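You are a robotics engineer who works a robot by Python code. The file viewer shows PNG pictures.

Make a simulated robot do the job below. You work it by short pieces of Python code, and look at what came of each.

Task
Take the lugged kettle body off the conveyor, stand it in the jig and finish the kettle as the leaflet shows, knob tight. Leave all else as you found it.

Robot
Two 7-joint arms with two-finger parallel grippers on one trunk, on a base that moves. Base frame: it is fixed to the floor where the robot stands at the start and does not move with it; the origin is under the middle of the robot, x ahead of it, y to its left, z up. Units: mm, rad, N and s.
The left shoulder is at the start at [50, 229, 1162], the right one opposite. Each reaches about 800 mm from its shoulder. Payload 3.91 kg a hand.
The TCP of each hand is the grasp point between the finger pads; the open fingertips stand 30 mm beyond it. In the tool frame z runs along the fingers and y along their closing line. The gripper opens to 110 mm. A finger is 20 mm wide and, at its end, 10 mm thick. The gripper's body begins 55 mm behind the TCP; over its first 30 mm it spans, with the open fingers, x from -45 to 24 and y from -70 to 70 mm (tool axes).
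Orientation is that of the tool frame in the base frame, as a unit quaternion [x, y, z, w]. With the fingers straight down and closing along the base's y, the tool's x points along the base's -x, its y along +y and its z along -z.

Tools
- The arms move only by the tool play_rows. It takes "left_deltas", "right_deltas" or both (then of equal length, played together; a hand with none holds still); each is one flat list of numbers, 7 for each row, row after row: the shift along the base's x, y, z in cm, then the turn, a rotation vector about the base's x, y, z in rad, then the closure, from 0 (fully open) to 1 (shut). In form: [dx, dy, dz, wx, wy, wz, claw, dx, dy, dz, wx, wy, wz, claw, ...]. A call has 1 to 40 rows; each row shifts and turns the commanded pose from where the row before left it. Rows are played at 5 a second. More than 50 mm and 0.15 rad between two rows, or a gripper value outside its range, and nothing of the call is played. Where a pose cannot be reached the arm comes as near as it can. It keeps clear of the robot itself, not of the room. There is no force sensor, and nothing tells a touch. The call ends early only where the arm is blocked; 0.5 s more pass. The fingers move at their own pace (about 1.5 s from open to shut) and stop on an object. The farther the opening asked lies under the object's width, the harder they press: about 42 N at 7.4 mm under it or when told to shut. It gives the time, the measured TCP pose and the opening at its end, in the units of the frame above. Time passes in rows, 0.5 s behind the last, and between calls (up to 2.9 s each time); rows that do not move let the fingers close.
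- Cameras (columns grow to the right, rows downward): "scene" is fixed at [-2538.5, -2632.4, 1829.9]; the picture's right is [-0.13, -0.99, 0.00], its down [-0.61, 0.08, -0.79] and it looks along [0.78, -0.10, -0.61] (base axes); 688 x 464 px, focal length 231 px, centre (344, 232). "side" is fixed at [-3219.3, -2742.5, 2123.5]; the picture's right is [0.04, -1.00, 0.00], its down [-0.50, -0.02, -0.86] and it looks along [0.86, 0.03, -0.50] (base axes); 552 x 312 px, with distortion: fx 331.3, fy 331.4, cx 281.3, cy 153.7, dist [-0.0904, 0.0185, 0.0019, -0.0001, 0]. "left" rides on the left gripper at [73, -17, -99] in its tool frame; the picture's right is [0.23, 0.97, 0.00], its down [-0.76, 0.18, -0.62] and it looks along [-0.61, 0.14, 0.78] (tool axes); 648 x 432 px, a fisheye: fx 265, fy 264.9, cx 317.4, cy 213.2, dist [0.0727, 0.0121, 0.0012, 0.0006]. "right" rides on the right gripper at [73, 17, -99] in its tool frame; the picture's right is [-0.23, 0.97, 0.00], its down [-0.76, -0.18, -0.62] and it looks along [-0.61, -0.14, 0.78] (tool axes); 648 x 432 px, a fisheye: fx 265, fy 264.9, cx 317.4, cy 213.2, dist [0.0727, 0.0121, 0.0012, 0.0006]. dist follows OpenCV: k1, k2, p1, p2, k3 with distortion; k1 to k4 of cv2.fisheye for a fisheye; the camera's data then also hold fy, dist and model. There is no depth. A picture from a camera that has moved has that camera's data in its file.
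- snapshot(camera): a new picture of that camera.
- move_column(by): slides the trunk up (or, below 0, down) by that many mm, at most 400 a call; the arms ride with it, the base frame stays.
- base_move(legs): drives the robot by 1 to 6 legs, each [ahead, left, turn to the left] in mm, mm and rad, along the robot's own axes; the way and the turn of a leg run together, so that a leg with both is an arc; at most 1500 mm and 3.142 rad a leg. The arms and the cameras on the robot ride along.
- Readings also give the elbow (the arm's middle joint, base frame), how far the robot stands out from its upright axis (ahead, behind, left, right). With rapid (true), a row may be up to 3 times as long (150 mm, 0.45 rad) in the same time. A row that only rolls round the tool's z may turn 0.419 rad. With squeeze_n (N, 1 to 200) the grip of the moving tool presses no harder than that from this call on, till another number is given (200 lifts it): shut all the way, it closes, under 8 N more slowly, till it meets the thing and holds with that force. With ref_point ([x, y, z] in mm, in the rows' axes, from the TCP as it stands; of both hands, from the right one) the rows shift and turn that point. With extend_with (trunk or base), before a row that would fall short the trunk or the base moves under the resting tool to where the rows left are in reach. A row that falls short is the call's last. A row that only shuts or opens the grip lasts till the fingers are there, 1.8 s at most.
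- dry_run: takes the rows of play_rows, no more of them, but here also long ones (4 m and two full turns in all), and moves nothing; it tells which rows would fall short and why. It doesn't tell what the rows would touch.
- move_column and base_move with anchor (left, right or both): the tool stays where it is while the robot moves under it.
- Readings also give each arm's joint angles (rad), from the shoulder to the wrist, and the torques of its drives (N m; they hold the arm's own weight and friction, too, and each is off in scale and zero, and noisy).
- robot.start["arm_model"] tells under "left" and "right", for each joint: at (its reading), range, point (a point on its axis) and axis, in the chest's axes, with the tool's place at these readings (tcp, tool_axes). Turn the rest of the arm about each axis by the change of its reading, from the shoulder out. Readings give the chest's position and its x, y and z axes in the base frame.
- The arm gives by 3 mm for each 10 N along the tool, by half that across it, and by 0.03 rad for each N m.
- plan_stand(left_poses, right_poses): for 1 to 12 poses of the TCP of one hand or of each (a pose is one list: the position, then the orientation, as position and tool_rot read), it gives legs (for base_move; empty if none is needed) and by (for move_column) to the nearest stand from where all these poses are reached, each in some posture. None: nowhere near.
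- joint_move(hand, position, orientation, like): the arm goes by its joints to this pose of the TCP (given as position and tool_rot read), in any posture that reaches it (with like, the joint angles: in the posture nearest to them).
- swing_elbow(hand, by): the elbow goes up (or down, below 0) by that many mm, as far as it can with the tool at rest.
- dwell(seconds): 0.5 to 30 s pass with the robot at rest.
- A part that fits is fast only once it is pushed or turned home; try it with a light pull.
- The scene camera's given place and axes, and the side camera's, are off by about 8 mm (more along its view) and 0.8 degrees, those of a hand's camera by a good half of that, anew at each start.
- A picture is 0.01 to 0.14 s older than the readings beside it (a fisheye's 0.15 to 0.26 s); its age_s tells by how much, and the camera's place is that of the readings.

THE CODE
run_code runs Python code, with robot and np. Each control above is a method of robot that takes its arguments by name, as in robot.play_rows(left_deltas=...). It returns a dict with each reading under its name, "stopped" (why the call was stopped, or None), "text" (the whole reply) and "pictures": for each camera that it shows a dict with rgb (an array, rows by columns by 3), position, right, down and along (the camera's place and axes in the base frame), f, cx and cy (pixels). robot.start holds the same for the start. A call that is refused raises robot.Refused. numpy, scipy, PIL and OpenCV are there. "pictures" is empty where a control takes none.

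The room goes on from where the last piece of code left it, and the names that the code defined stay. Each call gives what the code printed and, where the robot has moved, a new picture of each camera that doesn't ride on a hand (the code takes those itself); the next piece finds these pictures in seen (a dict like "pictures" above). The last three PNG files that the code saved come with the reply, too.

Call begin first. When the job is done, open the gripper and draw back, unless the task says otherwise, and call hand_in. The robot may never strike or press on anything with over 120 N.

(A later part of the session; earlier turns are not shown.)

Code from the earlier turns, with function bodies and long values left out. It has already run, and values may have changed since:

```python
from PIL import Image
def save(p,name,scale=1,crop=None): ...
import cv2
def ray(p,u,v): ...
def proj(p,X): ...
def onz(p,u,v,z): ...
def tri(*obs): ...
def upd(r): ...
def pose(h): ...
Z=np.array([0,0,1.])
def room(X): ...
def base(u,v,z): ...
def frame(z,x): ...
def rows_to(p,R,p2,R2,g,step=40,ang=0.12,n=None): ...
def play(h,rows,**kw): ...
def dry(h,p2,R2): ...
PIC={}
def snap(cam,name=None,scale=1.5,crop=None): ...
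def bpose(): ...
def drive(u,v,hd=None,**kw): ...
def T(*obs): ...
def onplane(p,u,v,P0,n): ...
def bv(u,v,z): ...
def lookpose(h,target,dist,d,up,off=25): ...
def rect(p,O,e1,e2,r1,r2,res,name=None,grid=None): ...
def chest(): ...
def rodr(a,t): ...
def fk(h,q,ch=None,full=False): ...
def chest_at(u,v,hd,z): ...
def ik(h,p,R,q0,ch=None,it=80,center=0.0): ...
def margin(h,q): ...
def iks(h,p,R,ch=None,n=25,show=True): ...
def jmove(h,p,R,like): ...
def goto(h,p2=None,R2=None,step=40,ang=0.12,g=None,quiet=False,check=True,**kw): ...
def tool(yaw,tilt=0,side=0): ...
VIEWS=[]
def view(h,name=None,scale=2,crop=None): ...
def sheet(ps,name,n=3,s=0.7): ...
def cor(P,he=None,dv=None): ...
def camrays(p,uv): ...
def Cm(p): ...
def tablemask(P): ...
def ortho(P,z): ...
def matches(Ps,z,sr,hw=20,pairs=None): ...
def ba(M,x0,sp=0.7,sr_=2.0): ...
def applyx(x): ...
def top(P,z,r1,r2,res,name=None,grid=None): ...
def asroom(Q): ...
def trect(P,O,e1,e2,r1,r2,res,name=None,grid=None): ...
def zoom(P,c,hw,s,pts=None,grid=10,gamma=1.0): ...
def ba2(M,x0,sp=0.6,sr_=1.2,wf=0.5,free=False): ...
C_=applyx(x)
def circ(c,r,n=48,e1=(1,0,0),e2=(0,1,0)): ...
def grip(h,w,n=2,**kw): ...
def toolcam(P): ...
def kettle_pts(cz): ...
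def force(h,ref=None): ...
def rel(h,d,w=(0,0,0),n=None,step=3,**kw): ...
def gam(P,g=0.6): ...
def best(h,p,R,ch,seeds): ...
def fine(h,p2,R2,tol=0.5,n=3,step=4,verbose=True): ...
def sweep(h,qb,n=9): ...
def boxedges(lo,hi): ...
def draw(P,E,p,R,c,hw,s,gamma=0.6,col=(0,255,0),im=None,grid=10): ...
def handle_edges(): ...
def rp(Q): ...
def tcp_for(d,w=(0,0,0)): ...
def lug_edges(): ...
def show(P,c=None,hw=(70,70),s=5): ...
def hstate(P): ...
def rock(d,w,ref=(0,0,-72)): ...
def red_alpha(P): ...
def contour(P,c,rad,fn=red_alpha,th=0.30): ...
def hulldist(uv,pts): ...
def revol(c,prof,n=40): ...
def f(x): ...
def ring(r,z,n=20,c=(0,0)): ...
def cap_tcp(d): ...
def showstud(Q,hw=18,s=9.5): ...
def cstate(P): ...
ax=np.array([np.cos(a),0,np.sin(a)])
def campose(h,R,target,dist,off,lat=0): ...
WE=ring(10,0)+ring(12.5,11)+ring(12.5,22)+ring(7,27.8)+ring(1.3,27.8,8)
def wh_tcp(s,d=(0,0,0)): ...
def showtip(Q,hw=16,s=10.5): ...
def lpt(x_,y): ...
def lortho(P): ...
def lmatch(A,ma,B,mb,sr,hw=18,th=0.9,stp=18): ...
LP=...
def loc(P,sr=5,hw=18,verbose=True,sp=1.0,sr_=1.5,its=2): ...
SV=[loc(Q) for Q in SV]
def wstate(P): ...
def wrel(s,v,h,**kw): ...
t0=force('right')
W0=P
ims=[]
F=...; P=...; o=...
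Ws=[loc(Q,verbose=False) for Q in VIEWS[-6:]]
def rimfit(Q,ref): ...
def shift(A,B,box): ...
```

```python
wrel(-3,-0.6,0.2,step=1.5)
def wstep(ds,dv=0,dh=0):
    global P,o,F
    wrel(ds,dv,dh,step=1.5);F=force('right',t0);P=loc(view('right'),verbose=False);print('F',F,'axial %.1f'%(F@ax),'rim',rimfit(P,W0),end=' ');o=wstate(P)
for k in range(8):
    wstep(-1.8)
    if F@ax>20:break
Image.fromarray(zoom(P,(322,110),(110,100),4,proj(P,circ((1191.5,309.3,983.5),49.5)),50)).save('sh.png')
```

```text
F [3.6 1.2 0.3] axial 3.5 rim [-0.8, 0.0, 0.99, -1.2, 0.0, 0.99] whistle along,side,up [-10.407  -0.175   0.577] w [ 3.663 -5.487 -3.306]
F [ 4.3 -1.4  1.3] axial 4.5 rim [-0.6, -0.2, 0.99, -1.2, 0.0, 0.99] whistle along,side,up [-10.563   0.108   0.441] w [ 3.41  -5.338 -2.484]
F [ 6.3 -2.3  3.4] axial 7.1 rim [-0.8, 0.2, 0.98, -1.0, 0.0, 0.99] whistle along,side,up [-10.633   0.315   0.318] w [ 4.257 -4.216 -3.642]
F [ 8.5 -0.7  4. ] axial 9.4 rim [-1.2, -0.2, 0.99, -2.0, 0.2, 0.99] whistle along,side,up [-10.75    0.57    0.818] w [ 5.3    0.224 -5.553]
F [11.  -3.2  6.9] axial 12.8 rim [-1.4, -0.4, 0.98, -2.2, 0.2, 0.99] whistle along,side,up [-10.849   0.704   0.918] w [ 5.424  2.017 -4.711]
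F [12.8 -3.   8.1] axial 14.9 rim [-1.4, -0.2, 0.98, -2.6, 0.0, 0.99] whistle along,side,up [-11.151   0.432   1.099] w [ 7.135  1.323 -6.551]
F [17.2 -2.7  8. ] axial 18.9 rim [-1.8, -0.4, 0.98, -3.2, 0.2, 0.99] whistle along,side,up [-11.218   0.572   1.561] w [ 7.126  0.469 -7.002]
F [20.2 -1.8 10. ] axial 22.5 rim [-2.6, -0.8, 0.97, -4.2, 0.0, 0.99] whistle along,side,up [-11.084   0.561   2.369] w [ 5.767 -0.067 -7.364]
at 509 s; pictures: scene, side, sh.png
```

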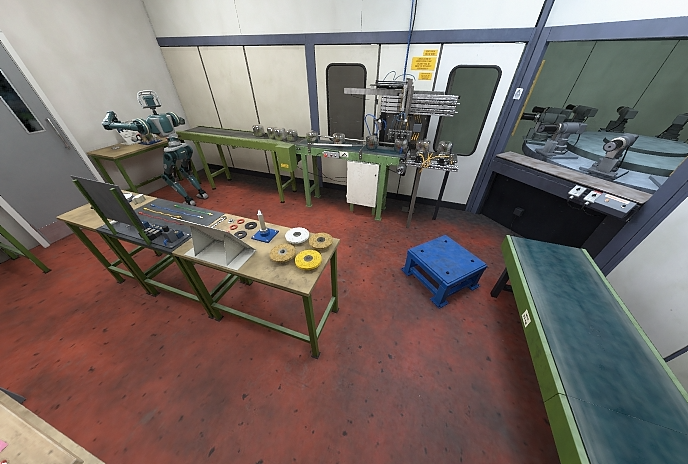

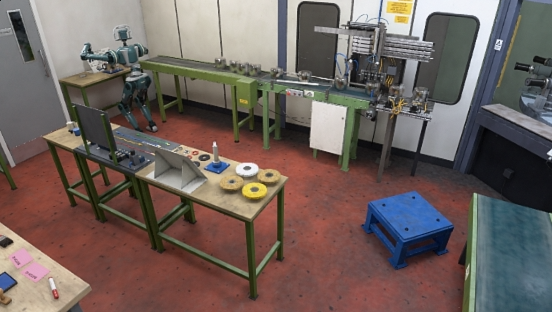

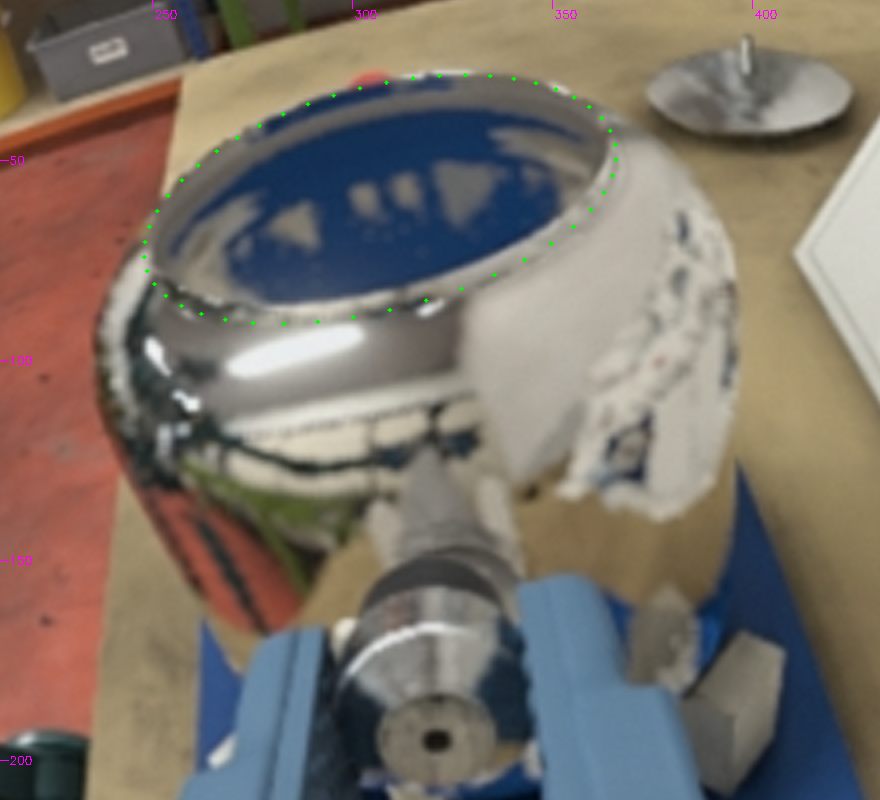

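```python
wstep(7);wstep(4);R0w=P
for k in range(4):
    wstep(1.6)
    print('   root',shift(R0w,P,(316,139,336,148)),'rim',shift(R0w,P,(270,78,320,95)),'fork',shift(R0w,P,(344,148,354,153)))
    if F@ax<-4 or o[0]>-8:break
```

```text
F [ 7.4 -2.2  3.7] axial 8.2 rim [-1.8, -0.2, 0.98, -3.0, 0.4, 0.99] whistle along,side,up [-10.97    0.878   1.437] w [ 4.254  1.546 -5.64 ]
F [ 3.2 -0.2  0.9] axial 3.3 rim [-1.4, -0.4, 0.99, -2.2, 0.2, 0.99] whistle along,side,up [-9.963  0.962  0.629] w [ 2.603  1.841 -4.818]
F [ 2.8 -0.7  1.6] axial 3.2 rim [-1.6, -0.4, 0.98, -2.4, 0.2, 0.99] whistle along,side,up [-9.742  1.027  0.703] w [ 1.961  0.455 -4.684]
   root (array([ 0.  , -0.17]), 0.99) rim (array([ 0.  , -0.17]), 0.99) fork (array([ 0.  , -0.17]), 0.99)
F [ 0.3 -0.3 -1.5] axial -0.3 rim [0.0, -0.2, 0.99, -1.0, 0.6, 0.99] whistle along,side,up [-9.5    1.694 -0.14 ] w [ 2.118 -1.233 -0.63 ]
   root (array([-0.17, -0.5 ]), 0.98) rim (array([ 0. , -0.5]), 0.99) fork (array([-1.  , -0.83]), 0.98)
F [-0.7  0.8 -1.3] axial -1.1 rim [0.8, -0.4, 0.98, 0.0, 0.4, 0.99] whistle along,side,up [-8.803  1.238 -0.69 ] w [ 2.558 -0.959 -2.108]
   root (array([-0.17, -0.5 ]), 0.97) rim (array([ 0.  , -0.67]), 0.99) fork (array([-0.83, -2.17]), 0.97)
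F [-0.4 -1.8 -2.1] axial -1.2 rim [1.8, -1.0, 0.98, 0.6, 0.4, 0.99] whistle along,side,up [-6.365  1.727 -0.268] w [-0.594 -4.57   0.588]
   root (array([-0.17, -0.33]), 0.96) rim (array([-0.5 , -0.33]), 0.98) fork (array([-1.17, -3.33]), 0.96)
at 517 s; pictures: scene, side
```

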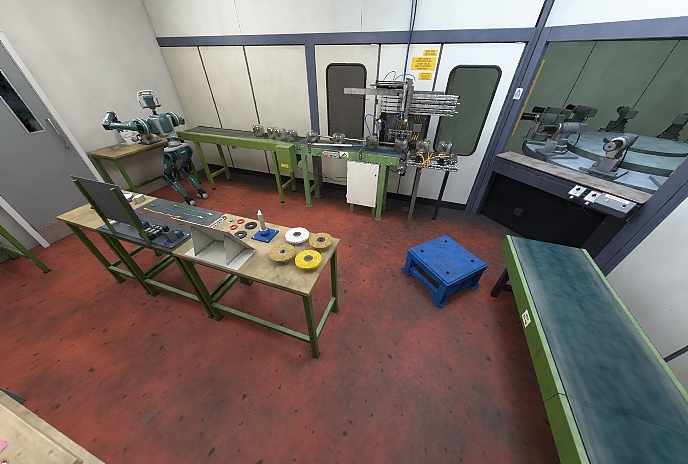

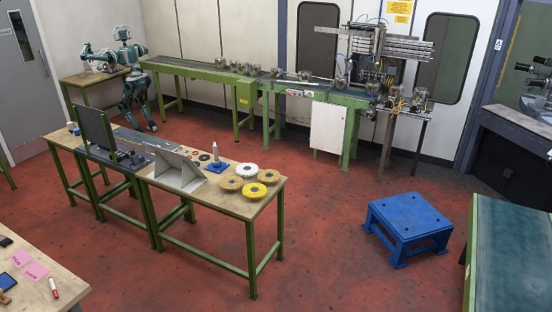

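```python
for k in range(3):
    wstep(1.4,-0.3)
    print('   root',shift(R0w,P,(316,139,336,148)),'rim',shift(R0w,P,(270,78,320,95)),'cap',shift(R0w,P,(296,20,316,28)),'fork',shift(R0w,P,(344,148,354,153)))
    if F@ax<-4:break
sheet([zoom(Q,(322,110),(110,100),3.1,proj(Q,circ((1191.5,309.3,983.5),49.5)),50) for Q in(R0w,P)],'sh',2,1)
```

```text
F [-0.5  0.4 -2.2] axial -1.3 rim [3.4, -0.4, 0.97, 1.6, 0.2, 0.99] whistle along,side,up [-5.902  1.314 -0.552] w [ 2.043 -6.063 -0.651]
   root (array([-0.17, -0.33]), 0.96) rim (array([-0.17, -0.33]), 0.98) cap (array([-0.33, -0.67]), 0.9) fork (array([-0.83, -3.83]), 0.96)
F [-1.4  1.1 -2.9] axial -2.4 rim [2.4, -0.2, 0.97, 1.2, 0.2, 0.99] whistle along,side,up [-5.345  1.081 -0.221] w [ 1.484 -6.508 -3.108]
   root (array([-0.17, -0.33]), 0.96) rim (array([-0.17, -0.33]), 0.98) cap (array([-0.17, -0.67]), 0.91) fork (array([-1.  , -4.17]), 0.95)
F [ 0.8 -1.3 -0.8] axial 0.4 rim [2.4, -0.6, 0.97, 1.0, 0.0, 0.99] whistle along,side,up [-1.983  0.113  0.415] w [ 0.11  -4.734 -1.146]
   root (array([ 0.5 , -1.67]), 0.94) rim (array([ 1.33, -0.83]), 0.99) cap (array([ 2.  , -0.33]), 0.89) fork (array([ 0.17, -5.83]), 0.96)
at 520 s; pictures: scene, side, sh.png
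```

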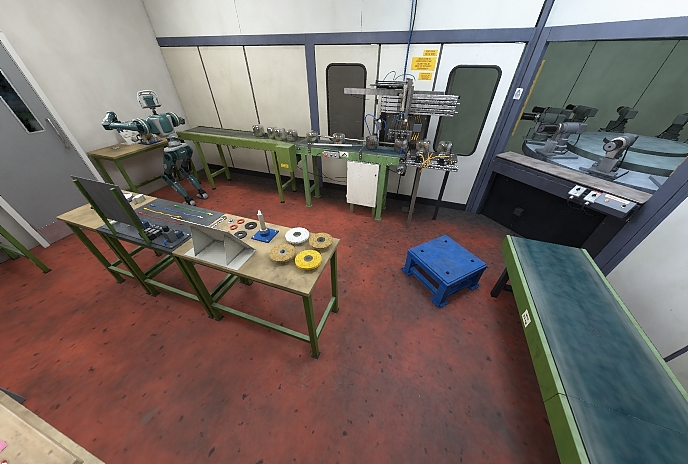

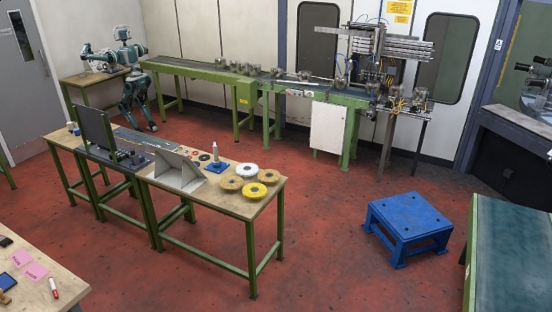

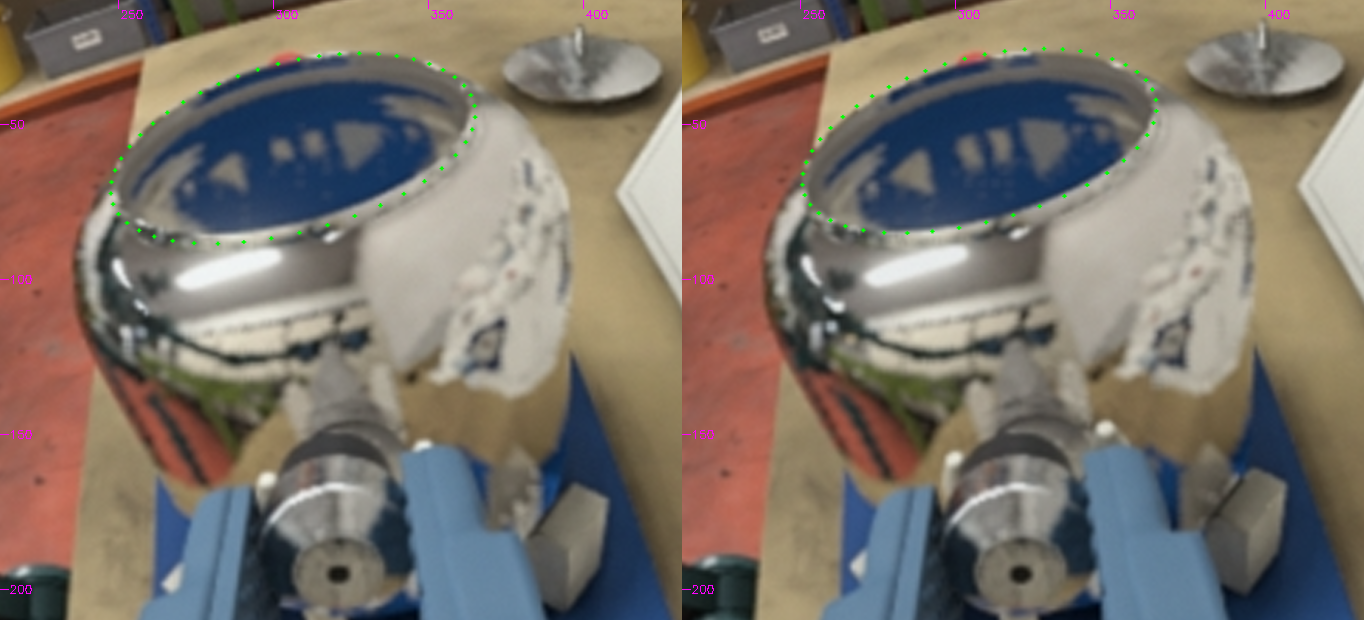

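```python
def lrect(P,r1,r2,res,grid=None): return rect(P,LP['O'],LP['e1'],LP['e2'],r1,r2,res,None,grid)
cands=[C_[1],C_[2],C_[5],C_[7],SV[2],SV[3],P,C_[8]]
sheet([lrect(Q,(262,382),(12,92),5.8,5) for Q in (C_[1],C_[5],SV[2],P)],'sh',2,1)
Ls=[PIC['l1'],PIC['l2'],PIC['l3']]
for Q,h in zip(Ls,('left','left','right')):Q['hand']=h
Q=cor(PIC['l2'])
Image.fromarray(np.hstack([lrect(Q,(25,105),(95,160),9),lrect(Q,(110,190),(35,100),9)])).save('sh2.png')
```

```text
at 520 s; pictures: sh.png, sh2.png
```

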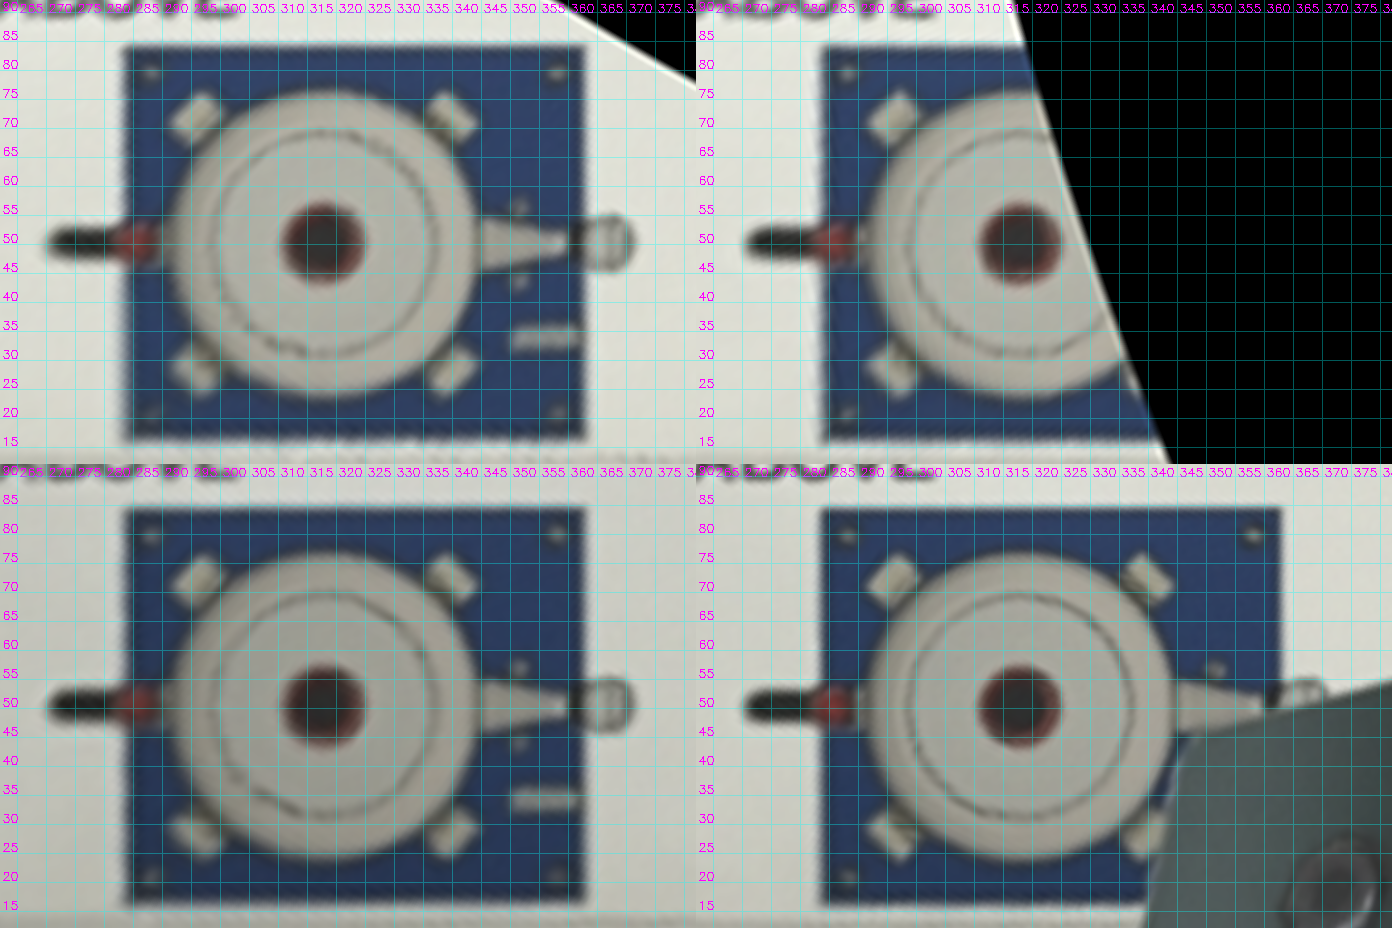

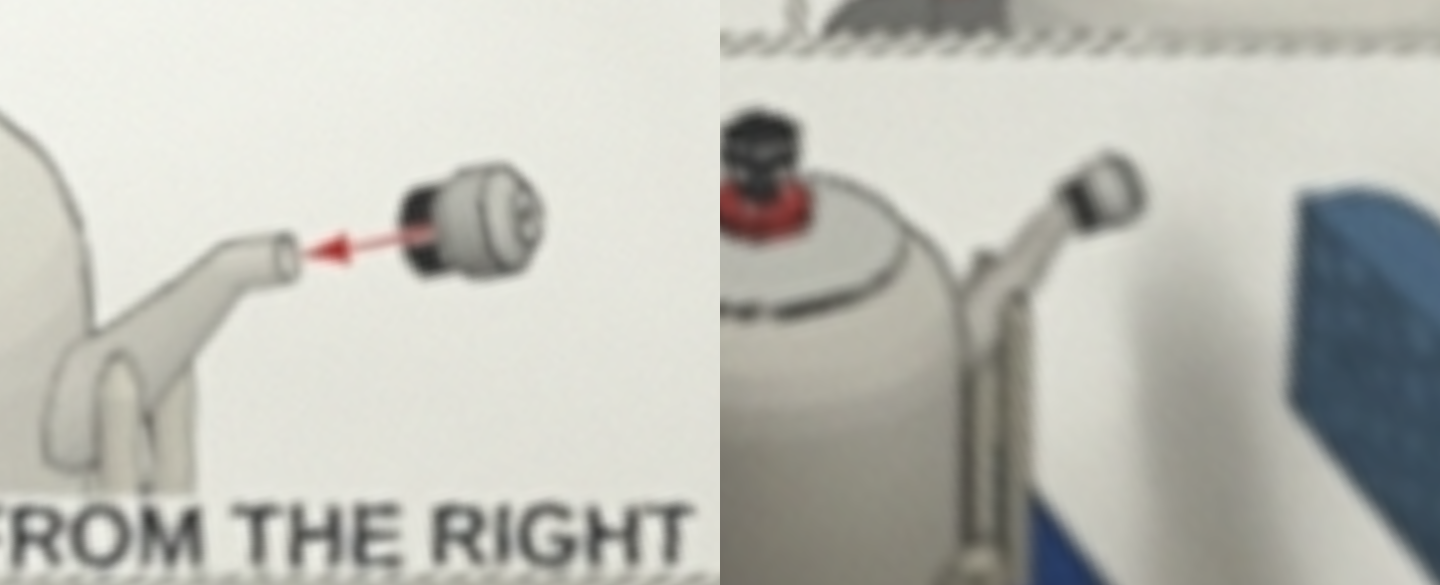

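```python
wstep(-3,0,-0.4);wstep(-3,0,-0.2);wstep(-2.5,0,0)
for k in range(12):
    wstep(-1.8,0,-0.35 if F@ax>4 else 0)
    if F@ax>24:break
PH=P
```

```text
F [ 1.3 -0.4 -1.4] axial 0.7 rim [2.4, -0.2, 0.97, 1.6, 0.4, 0.99] whistle along,side,up [-4.406  0.653  0.088] w [-1.108 -4.058  1.416]
F [ 1.6  0.2 -0.1] axial 1.4 rim [2.6, -0.4, 0.99, 1.4, -0.2, 0.99] whistle along,side,up [-7.487 -0.454 -0.27 ] w [ 0.856 -4.218  0.214]
F [ 1.9  0.1 -0.4] axial 1.6 rim [0.4, -0.4, 0.99, 0.8, 0.2, 0.99] whistle along,side,up [-9.047  0.004 -0.77 ] w [-0.815 -2.741  1.592]
F [2.8 0.7 0.9] axial 2.9 rim [0.0, -0.4, 0.99, -0.2, 0.2, 0.99] whistle along,side,up [-10.518   0.094  -0.507] w [ 1.406 -2.983 -0.265]
F [ 6.7 -0.2  1.6] axial 6.8 rim [-0.2, -0.6, 0.99, -0.6, 0.2, 0.99] whistle along,side,up [-10.708   0.235  -0.217] w [ 1.583 -3.147 -1.044]
F [7.7 0.3 3.1] axial 8.3 rim [-1.0, 0.0, 0.99, -1.2, 0.2, 0.99] whistle along,side,up [-10.771   0.325   0.202] w [ 1.757 -2.322 -2.651]
F [ 9.8 -2.8  5.3] axial 11.1 rim [-1.2, 0.0, 0.99, -1.8, 0.4, 0.99] whistle along,side,up [-10.903   0.614   0.431] w [ 2.005 -1.201 -2.214]
F [12.  -2.9  6.1] axial 13.4 rim [0.0, -0.4, 0.98, -0.6, 0.4, 0.99] whistle along,side,up [-11.044   0.967  -0.785] w [ 4.416  1.359 -2.625]
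F [14.8 -1.9  9.2] axial 17.2 rim [0.2, -0.2, 0.99, -0.4, 0.4, 0.99] whistle along,side,up [-11.122   0.869  -1.113] w [ 6.826  4.069 -5.148]
F [16.9 -0.1  8.9] axial 19.0 rim [0.2, -0.4, 0.99, -0.2, 0.2, 0.99] whistle along,side,up [-11.16    0.764  -1.289] w [ 7.411  4.141 -6.439]
F [20.  -1.5  9.3] axial 22.0 rim [0.0, -0.4, 0.98, -1.0, 0.2, 0.99] whistle along,side,up [-11.345   0.821  -0.629] w [ 7.648  4.038 -6.882]
F [21.8 -1.1 12. ] axial 24.7 rim [-1.4, -1.0, 0.98, -2.0, 0.2, 0.99] whistle along,side,up [-11.143   0.875   0.031] w [ 7.276  5.597 -8.515]
at 533 s; pictures: scene, side
```

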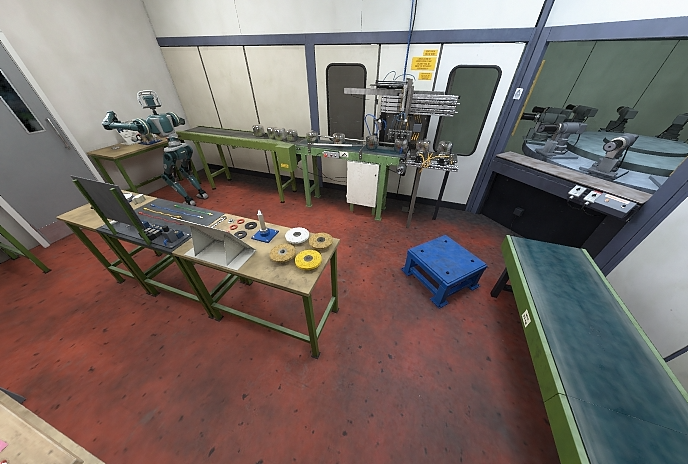

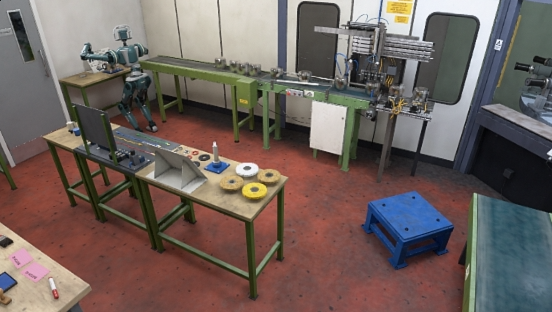

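```python
wstep(7,0,1.2);wstep(5,0,0.9)
while F@ax>2.6: wstep(1.2,0,0.15)
Pg=P
grip('right',34,1)
Pf=loc(view('right'));wstate(Pf);print(force('right',t0),rimfit(Pf,W0))
print('whistle dot',shift(Pg,Pf,(314,188,328,200)),'sleeve',shift(Pg,Pf,(310,147,332,160)),'root',shift(Pg,Pf,(316,139,336,148)))
sheet([zoom(Q,(322,175),(45,45),7.5,None,10,0.8) for Q in(Pg,Pf)],'sh',2,1)
```

```text
F [11.3 -0.8  6.6] axial 12.9 rim [-0.4, -0.2, 0.98, -1.0, 0.2, 0.99] whistle along,side,up [-11.031   0.593  -0.727] w [ 5.247  1.768 -5.327]
F [5.6 0.8 1.1] axial 5.6 rim [-0.4, -1.0, 0.98, -1.4, 0.0, 0.99] whistle along,side,up [-10.991  -0.017  -0.324] w [ 3.214 -1.454 -2.48 ]
F [3.6 0.3 0.6] axial 3.6 rim [-0.6, -0.4, 0.98, -1.6, 0.0, 0.99] whistle along,side,up [-10.948  -0.175  -0.189] w [ 2.706 -1.681 -1.68 ]
F [ 2.8 -1.1  0.7] axial 2.9 rim [-0.6, -0.6, 0.98, -1.4, 0.0, 0.99] whistle along,side,up [-10.833  -0.507  -0.26 ] w [ 1.747 -3.287 -1.021]
F [ 2.3 -0.5 -1.1] axial 1.7 rim [-0.6, -0.2, 0.98, -0.8, 0.0, 0.99] whistle along,side,up [-10.452  -0.538  -0.284] w [ 0.007 -4.313  0.252]
right width 34.7
loc n 0 81 res 0.10 dv [ 0.808  0.218 -0.582 -0.292 -0.148 -0.741] sd [0.294 0.312 0.398] TCP [1344.183  307.503  986.48 ]
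whistle along,side,up [-10.462  -0.509  -0.204] w [ 0.149 -4.338  0.381]
[ 0.3 -0.6  0.2] [-0.4, -0.2, 0.98, -0.4, 0.0, 0.99]
whistle dot (array([1.83, 6.  ]), 0.91) sleeve (array([-0.17,  4.17]), 0.71) root (array([-0.17,  0.5 ]), 0.96)
at 540 s; pictures: scene, side, sh.png
```

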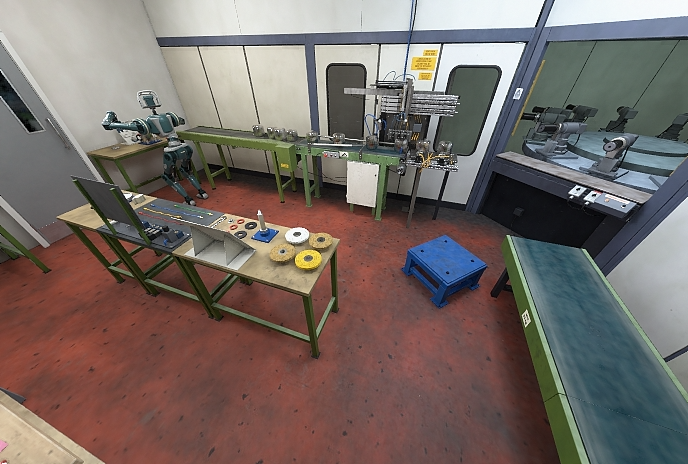

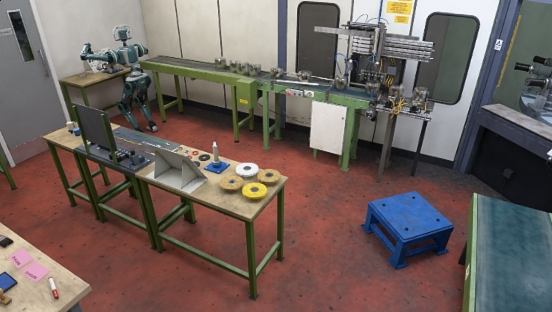

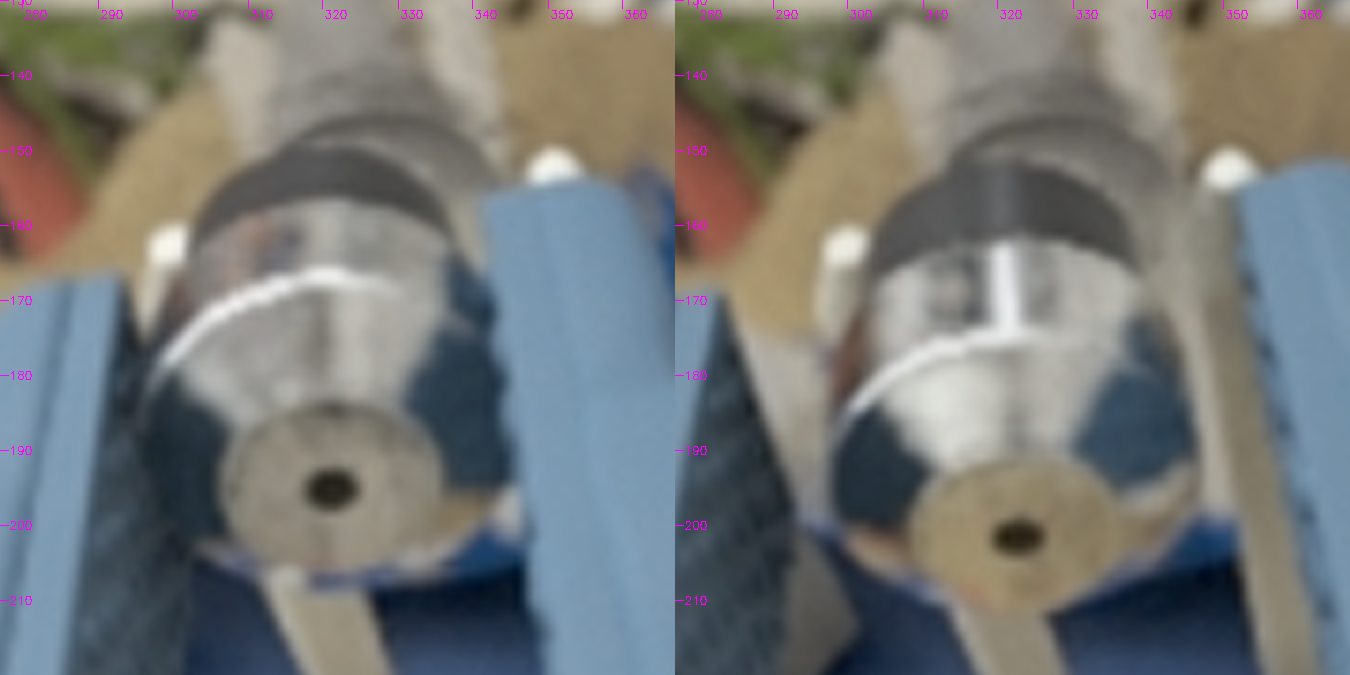

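```python
grip('right',50,1)
wrel(60,0,0,step=8)
Pq=loc(view('right'))
R=frame(bv(-0.68,0.66,-0.28),bv(-0.4,-0.7,0.55));p,d=campose('right',R,(1322,308,978),180,22);print(room(p),room(p+R.apply([0,0,30])),d)
goto('right',bv(1400,280,1000),frame(bv(-0.85,0.3,-0.35),bv(-0.2,-0.4,0.9)),step=10,ang=0.06)
goto('right',p,R,step=10,ang=0.06);Ps=loc(view('right'))
sheet([rect(Q,(0,308.2,0),(1,0,0),(0,0,1),(1285,1350),(950,1005),10.5,None,5) for Q in(SV[1],Ps)],'sh',2,1)
Image.fromarray(np.hstack([zoom(Q,np.round(proj(Q,bv(1322,308,978))[0]),36,8) for Q in(Pq,Ps)])).save('sh2.png')
```

```text
right width 50.4
loc n 12 88 res 0.09 dv [ 0.245  0.686 -0.497 -0.21  -0.144 -0.907] sd [0.276 0.249 0.305] TCP [1400.151  308.367 1008.564]
[1369.479  256.338  980.517] [1348.833  276.376  972.017] [-0.375  0.811 -0.448]
right room [1401.136  280.543 1000.6  ] err [1.136 0.543 0.6  ] rot err 0.005 w 50.4 q [ 0.84  1.23 -0.85  1.57 -0.68  1.02 -1.78]
right room [1368.373  255.427  980.7  ] err [-1.106 -0.911  0.183] rot err 0.003 w 50.4 q [ 0.52  1.42 -0.79  2.03 -0.71  0.25 -2.17]
loc n 10 123 res 0.14 dv [-0.12   0.281  0.964 -0.752 -0.664  0.685] sd [0.301 0.279 0.414] TCP [1369.08   255.329  980.92 ]
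at 549 s; pictures: scene, side, sh.png, sh2.png
```

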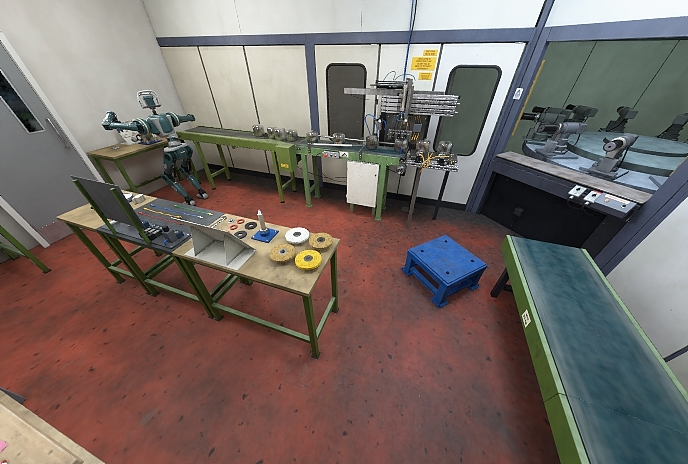

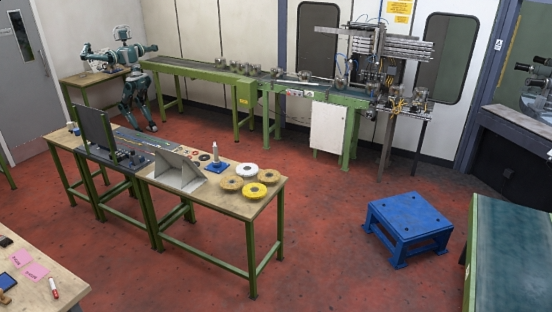

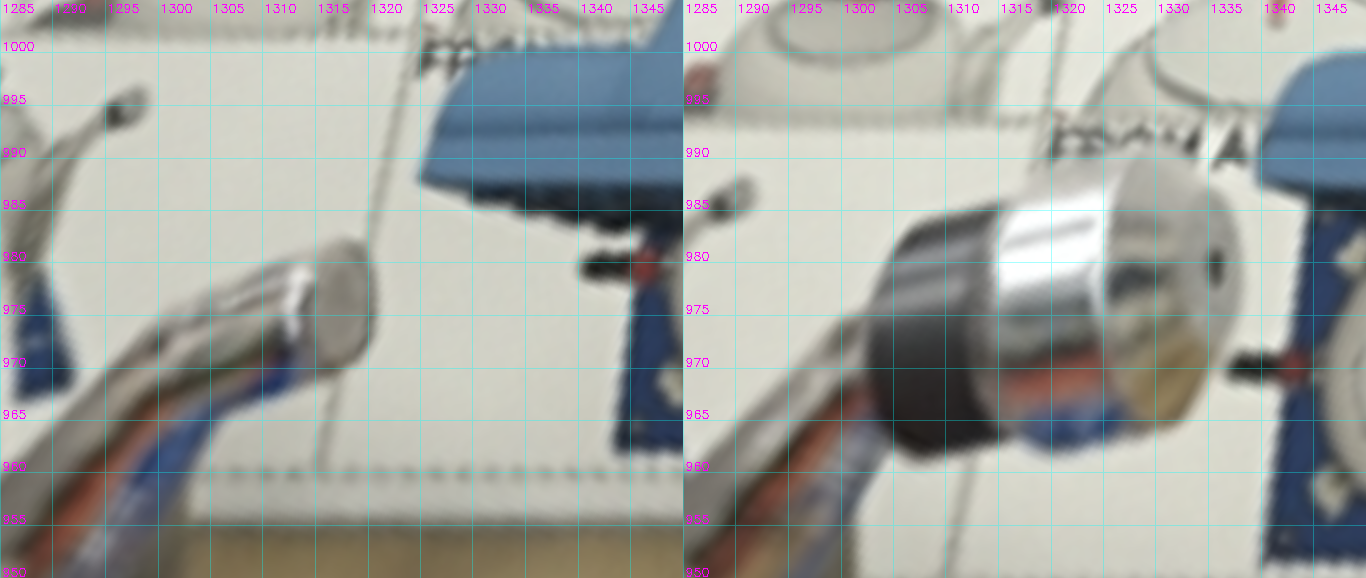

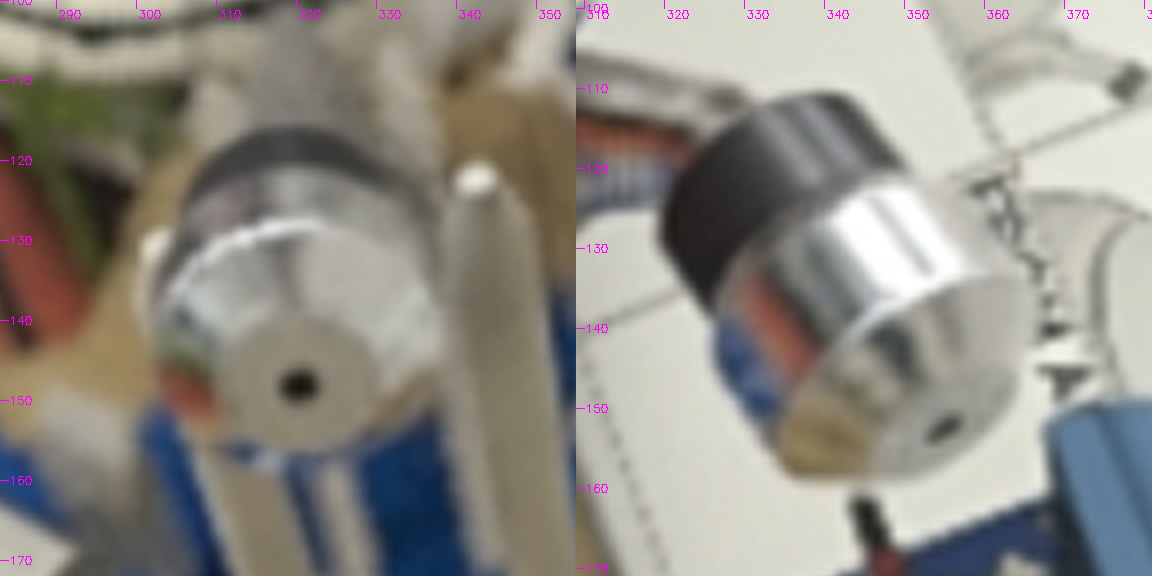

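```python
sheet([top(Q,983.5,(1130,1255),(250,370),5.5,grid=10) for Q in(SV[0],Pq,PIC['capdone'],Ps)],'sh',2,1)
Image.fromarray(np.vstack([lrect(Q,(335,380),(40,60),28,2) for Q in(Ps,Pq)])).save('sh2.png')
print([room(Q['position']) for Q in(SV[0],Pq,PIC['capdone'],Ps)])
```

```text
[array([1320.395,  303.231, 1144.662]), array([1458.558,  322.808, 1109.151]), array([ 991.144,  292.062, 1117.28 ]), array([1385.599,  165.2  , 1054.005])]
at 549 s; pictures: sh.png, sh2.png
```

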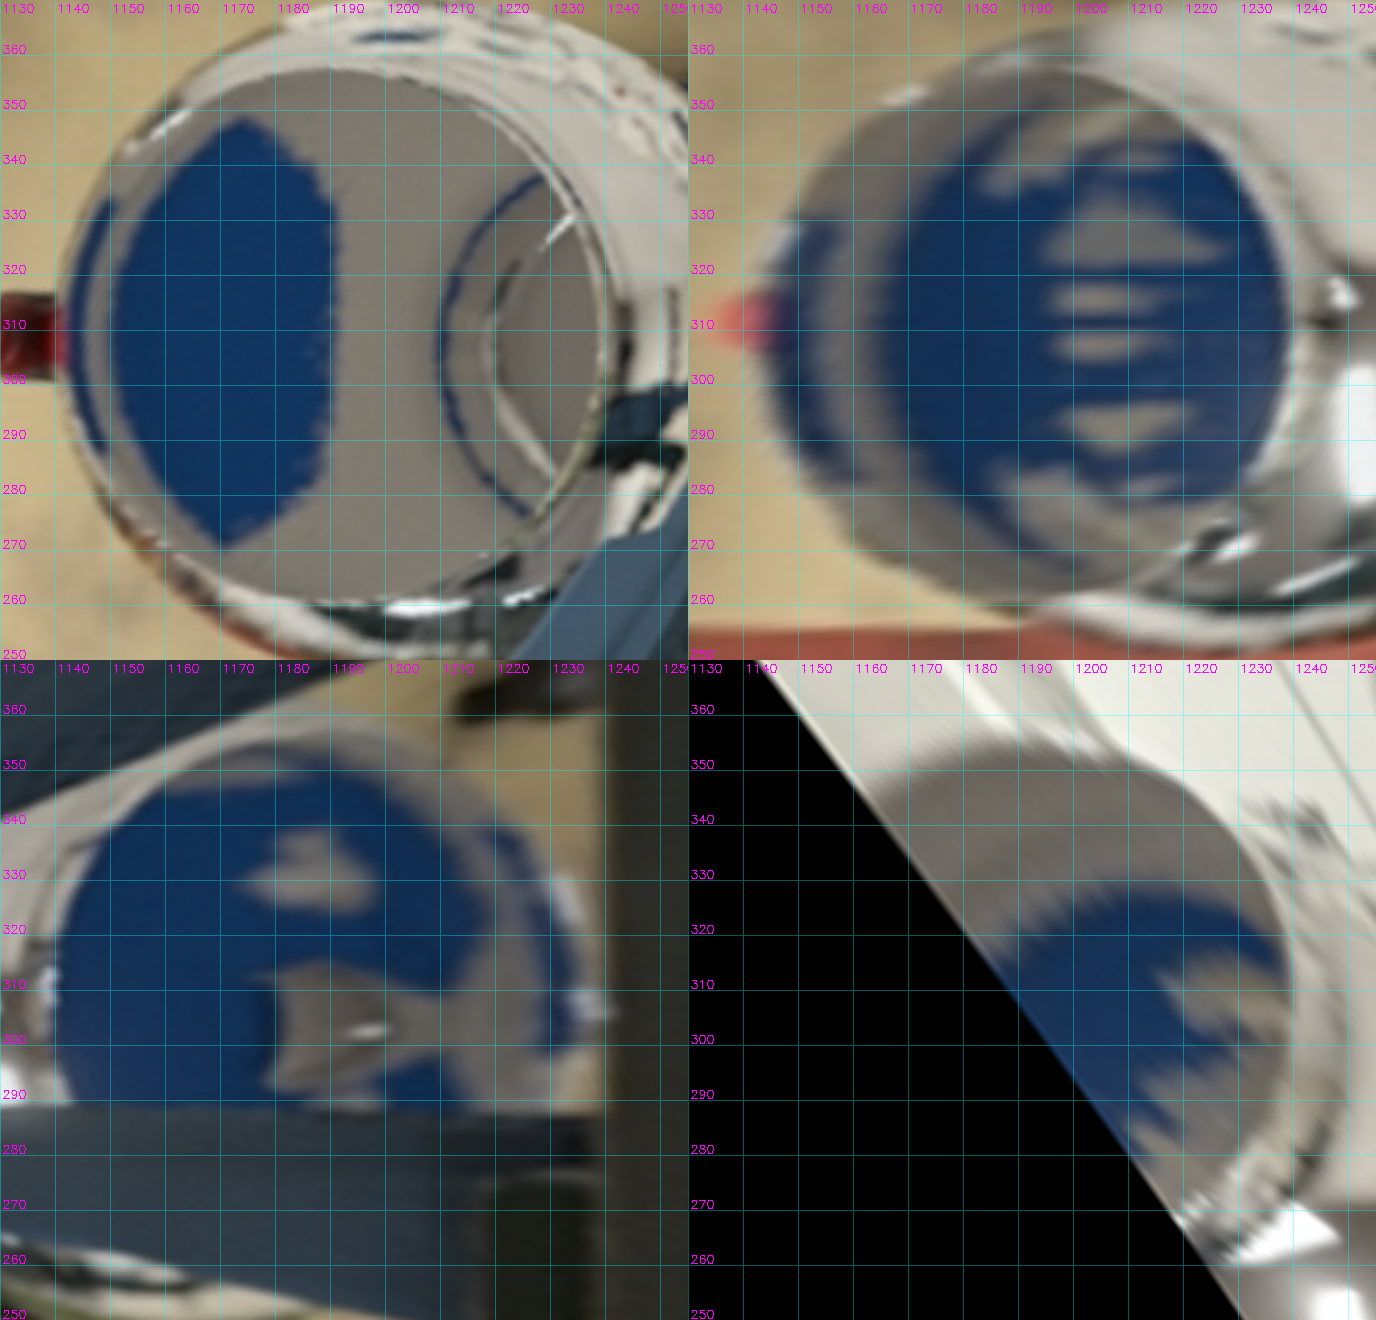

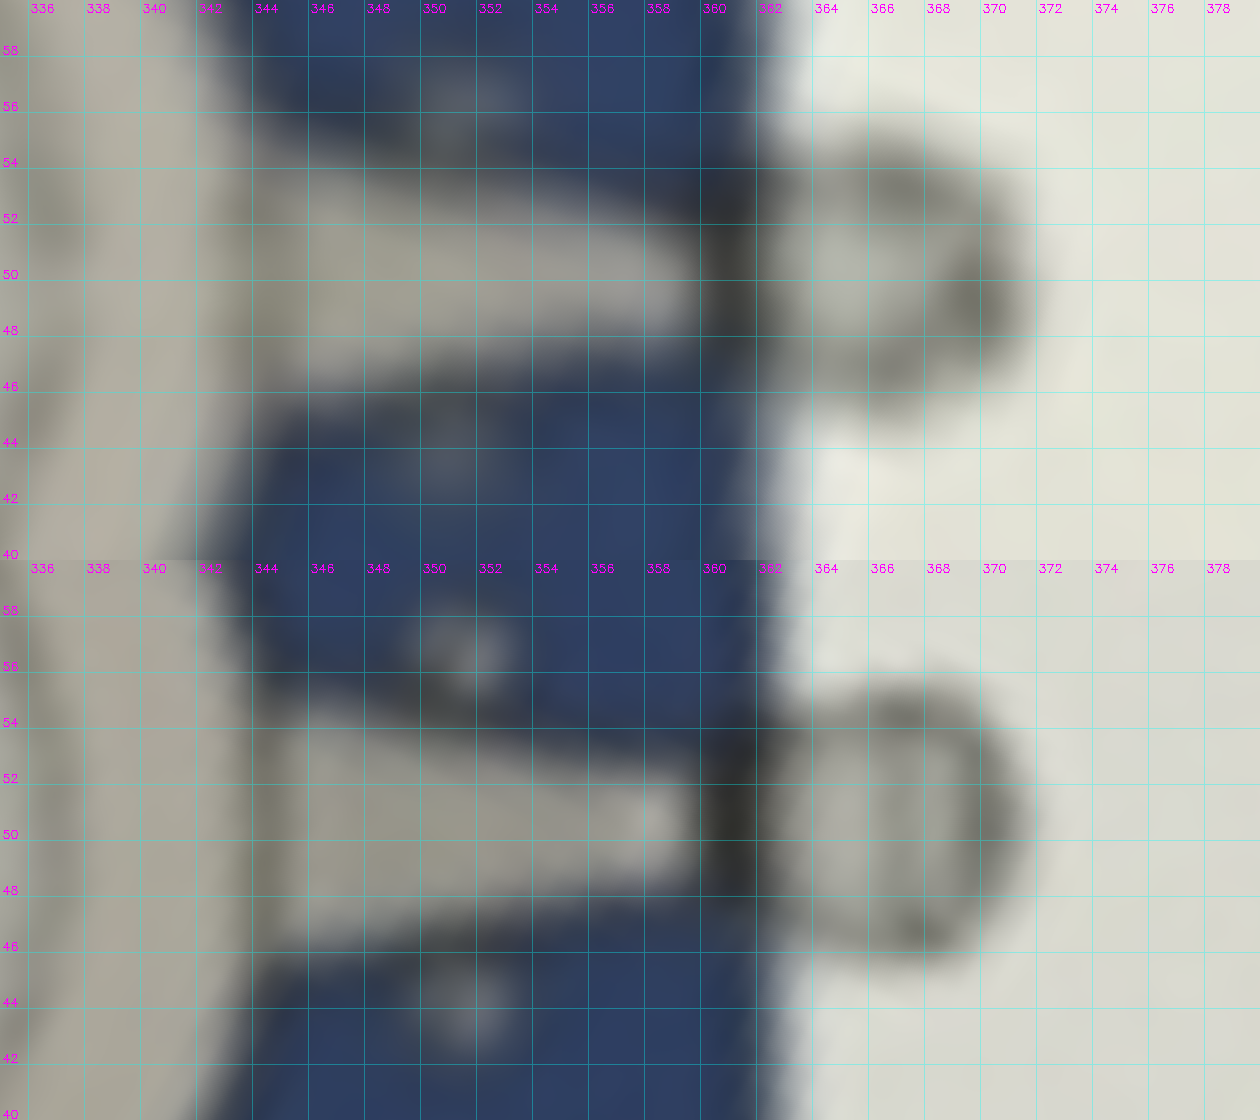

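```python
DOT,e=T((Pq,320.2,148.2),(Ps,355,152.5),(Pf,322.7,201.5));print(DOT,e)
def axis(sl,yw=0): sl,yw=np.radians([sl,yw]);return np.array([np.cos(sl)*np.cos(yw),np.cos(sl)*np.sin(yw),np.sin(sl)])
ax2=axis(14,1);Rw2=frame(bv(*ax2),Z)
sheet([draw(Q,WE,bv(*(DOT-27.8*ax2)),Rw2,np.round(proj(Q,bv(*(DOT-14*ax2)))[0]),36,6.3,0.9) for Q in(Pq,Ps,Pf)],'sh',3,1)
goto('right',bv(1400,280,1000),frame(bv(-0.85,0.3,-0.35),bv(-0.2,-0.4,0.9)),step=10,ang=0.06)
Ri2=frame(bv(*-ax2),Z)
goto('right',bv(*(DOT+60*ax2)),Ri2,step=10,ang=0.06)
P=fine('right',bv(*(DOT+40*ax2)),Ri2,n=2,tol=0.7)
```

```text
[1335.664  307.765  979.897] [0.1, 0.2, 0.3]
right room [1401.133  279.872  999.1  ] err [ 1.133 -0.128 -0.9  ] rot err 0.002 w 50.4 q [ 0.86  1.23 -0.88  1.57 -0.66  1.02 -1.79]
right room [1394.284  307.497  993.9  ] err [ 0.412 -1.284 -0.512] rot err 0.008 w 50.4 q [ 1.06  0.91 -0.96  1.05 -0.61  1.55 -1.55]
  fine [1392.429  307.54   994.982] d [-17.96    0.902  -5.408] w [ 3.485  1.447 -4.614] dv [-1.3  0.3  0.9  0.2  0.8  0.1]
  fine [1375.2    309.519  990.654] d [-0.731 -1.076 -1.08 ] w [2.938 1.703 5.244] dv [ 0.   0.5  0.  -0.1  0.2 -0.3]
  fine [1374.257  309.657  988.37 ] d [ 0.213 -1.214  1.203] w [ 2.742  1.062 -3.785] dv [-0.5 -1.   0.2 -0.3  0.4  0.2]
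at 557 s; pictures: scene, side, sh.png
```

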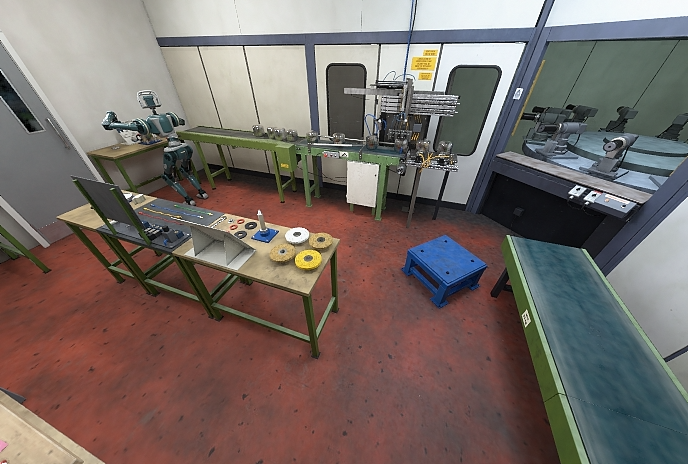

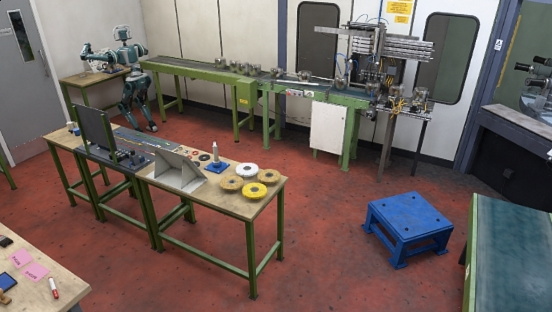

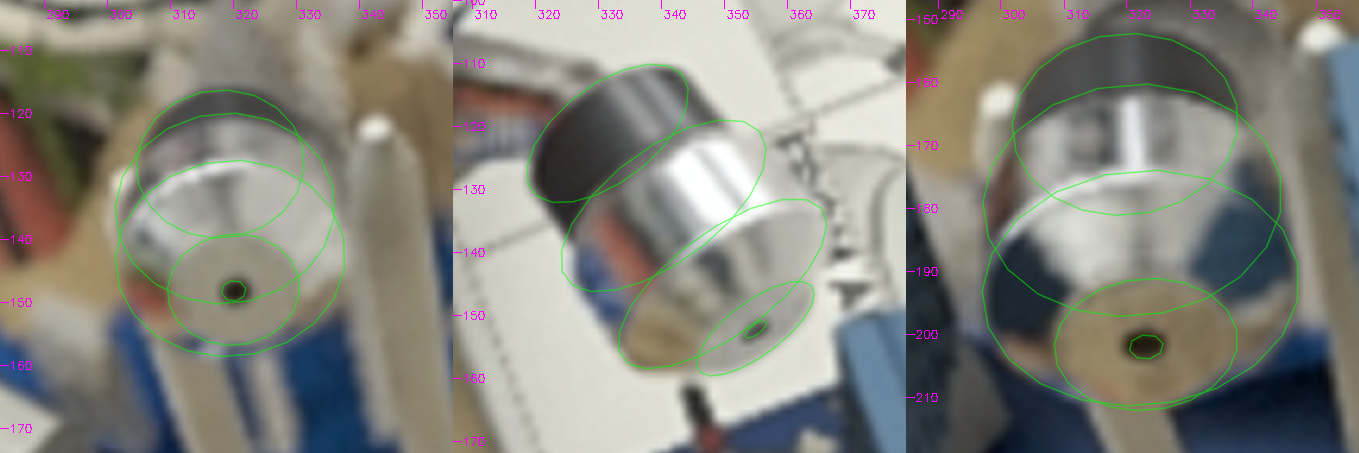

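```python
grip('right',38,1)
ax2=axis(14,0.3);Ri2=frame(bv(*-ax2),Z)
rel('right',-27*ax2+[0,-0.8,0.8],step=4)
P=fine('right',bv(*(DOT+11*ax2)),Ri2,n=3,tol=0.5)
t0=force('right')
grip('right',29,1);grip('right',0,2,squeeze_n=6);grip('right',0,2,squeeze_n=200)
Pb=loc(view('right'));print(force('right',t0))
pt,Rt=P['true'];wp=Rt.inv().apply(bv(*(DOT-27.8*ax2))-pt);wR=Rt.inv()*frame(bv(*ax2),Z);print(wp,wR.apply([0,0,1]))
sheet([draw(toolcam(Q),WE,wp,wR,(325,185),(35,40),8,0.8) for Q in(P,Pb)],'sh',2,1)
```

```text
right width 38.3
  fine [1348.389  307.377  983.375] d [-2.052  0.444 -0.817] w [  2.07   1.18 -16.46] dv [-0.3  1.  -0.5 -0.5  0.4 -0.9]
  fine [1346.579  307.458  982.459] d [-0.243  0.363  0.099] w [-5.628 -1.246  2.053] dv [-0.4  0.5 -0.4 -0.5 -0.  -0.1]
  fine [1346.47   307.669  983.24 ] d [-0.133  0.153 -0.682] w [1.77  1.275 1.33 ] dv [-0.1  0.1  0.4 -0.1  0.5 -0.5]
  fine [1345.122  308.137  982.516] d [ 1.215 -0.315  0.042] w [3.245 1.468 1.769] dv [-1.1  0.4  0.5  0.1  0.5  0.1]
right width 29.2
right width 24.4
right width 23.2
loc n 0 83 res 0.11 dv [-1.032  0.413  0.573  0.214  0.488  0.039] sd [0.293 0.337 0.405] TCP [1345.256  308.106  982.59 ]
[ 0.6 -0.4  0.2]
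[-0.2   -0.356 37.613] [-0.001  0.001 -1.   ]
at 566 s; pictures: scene, side, sh.png
```

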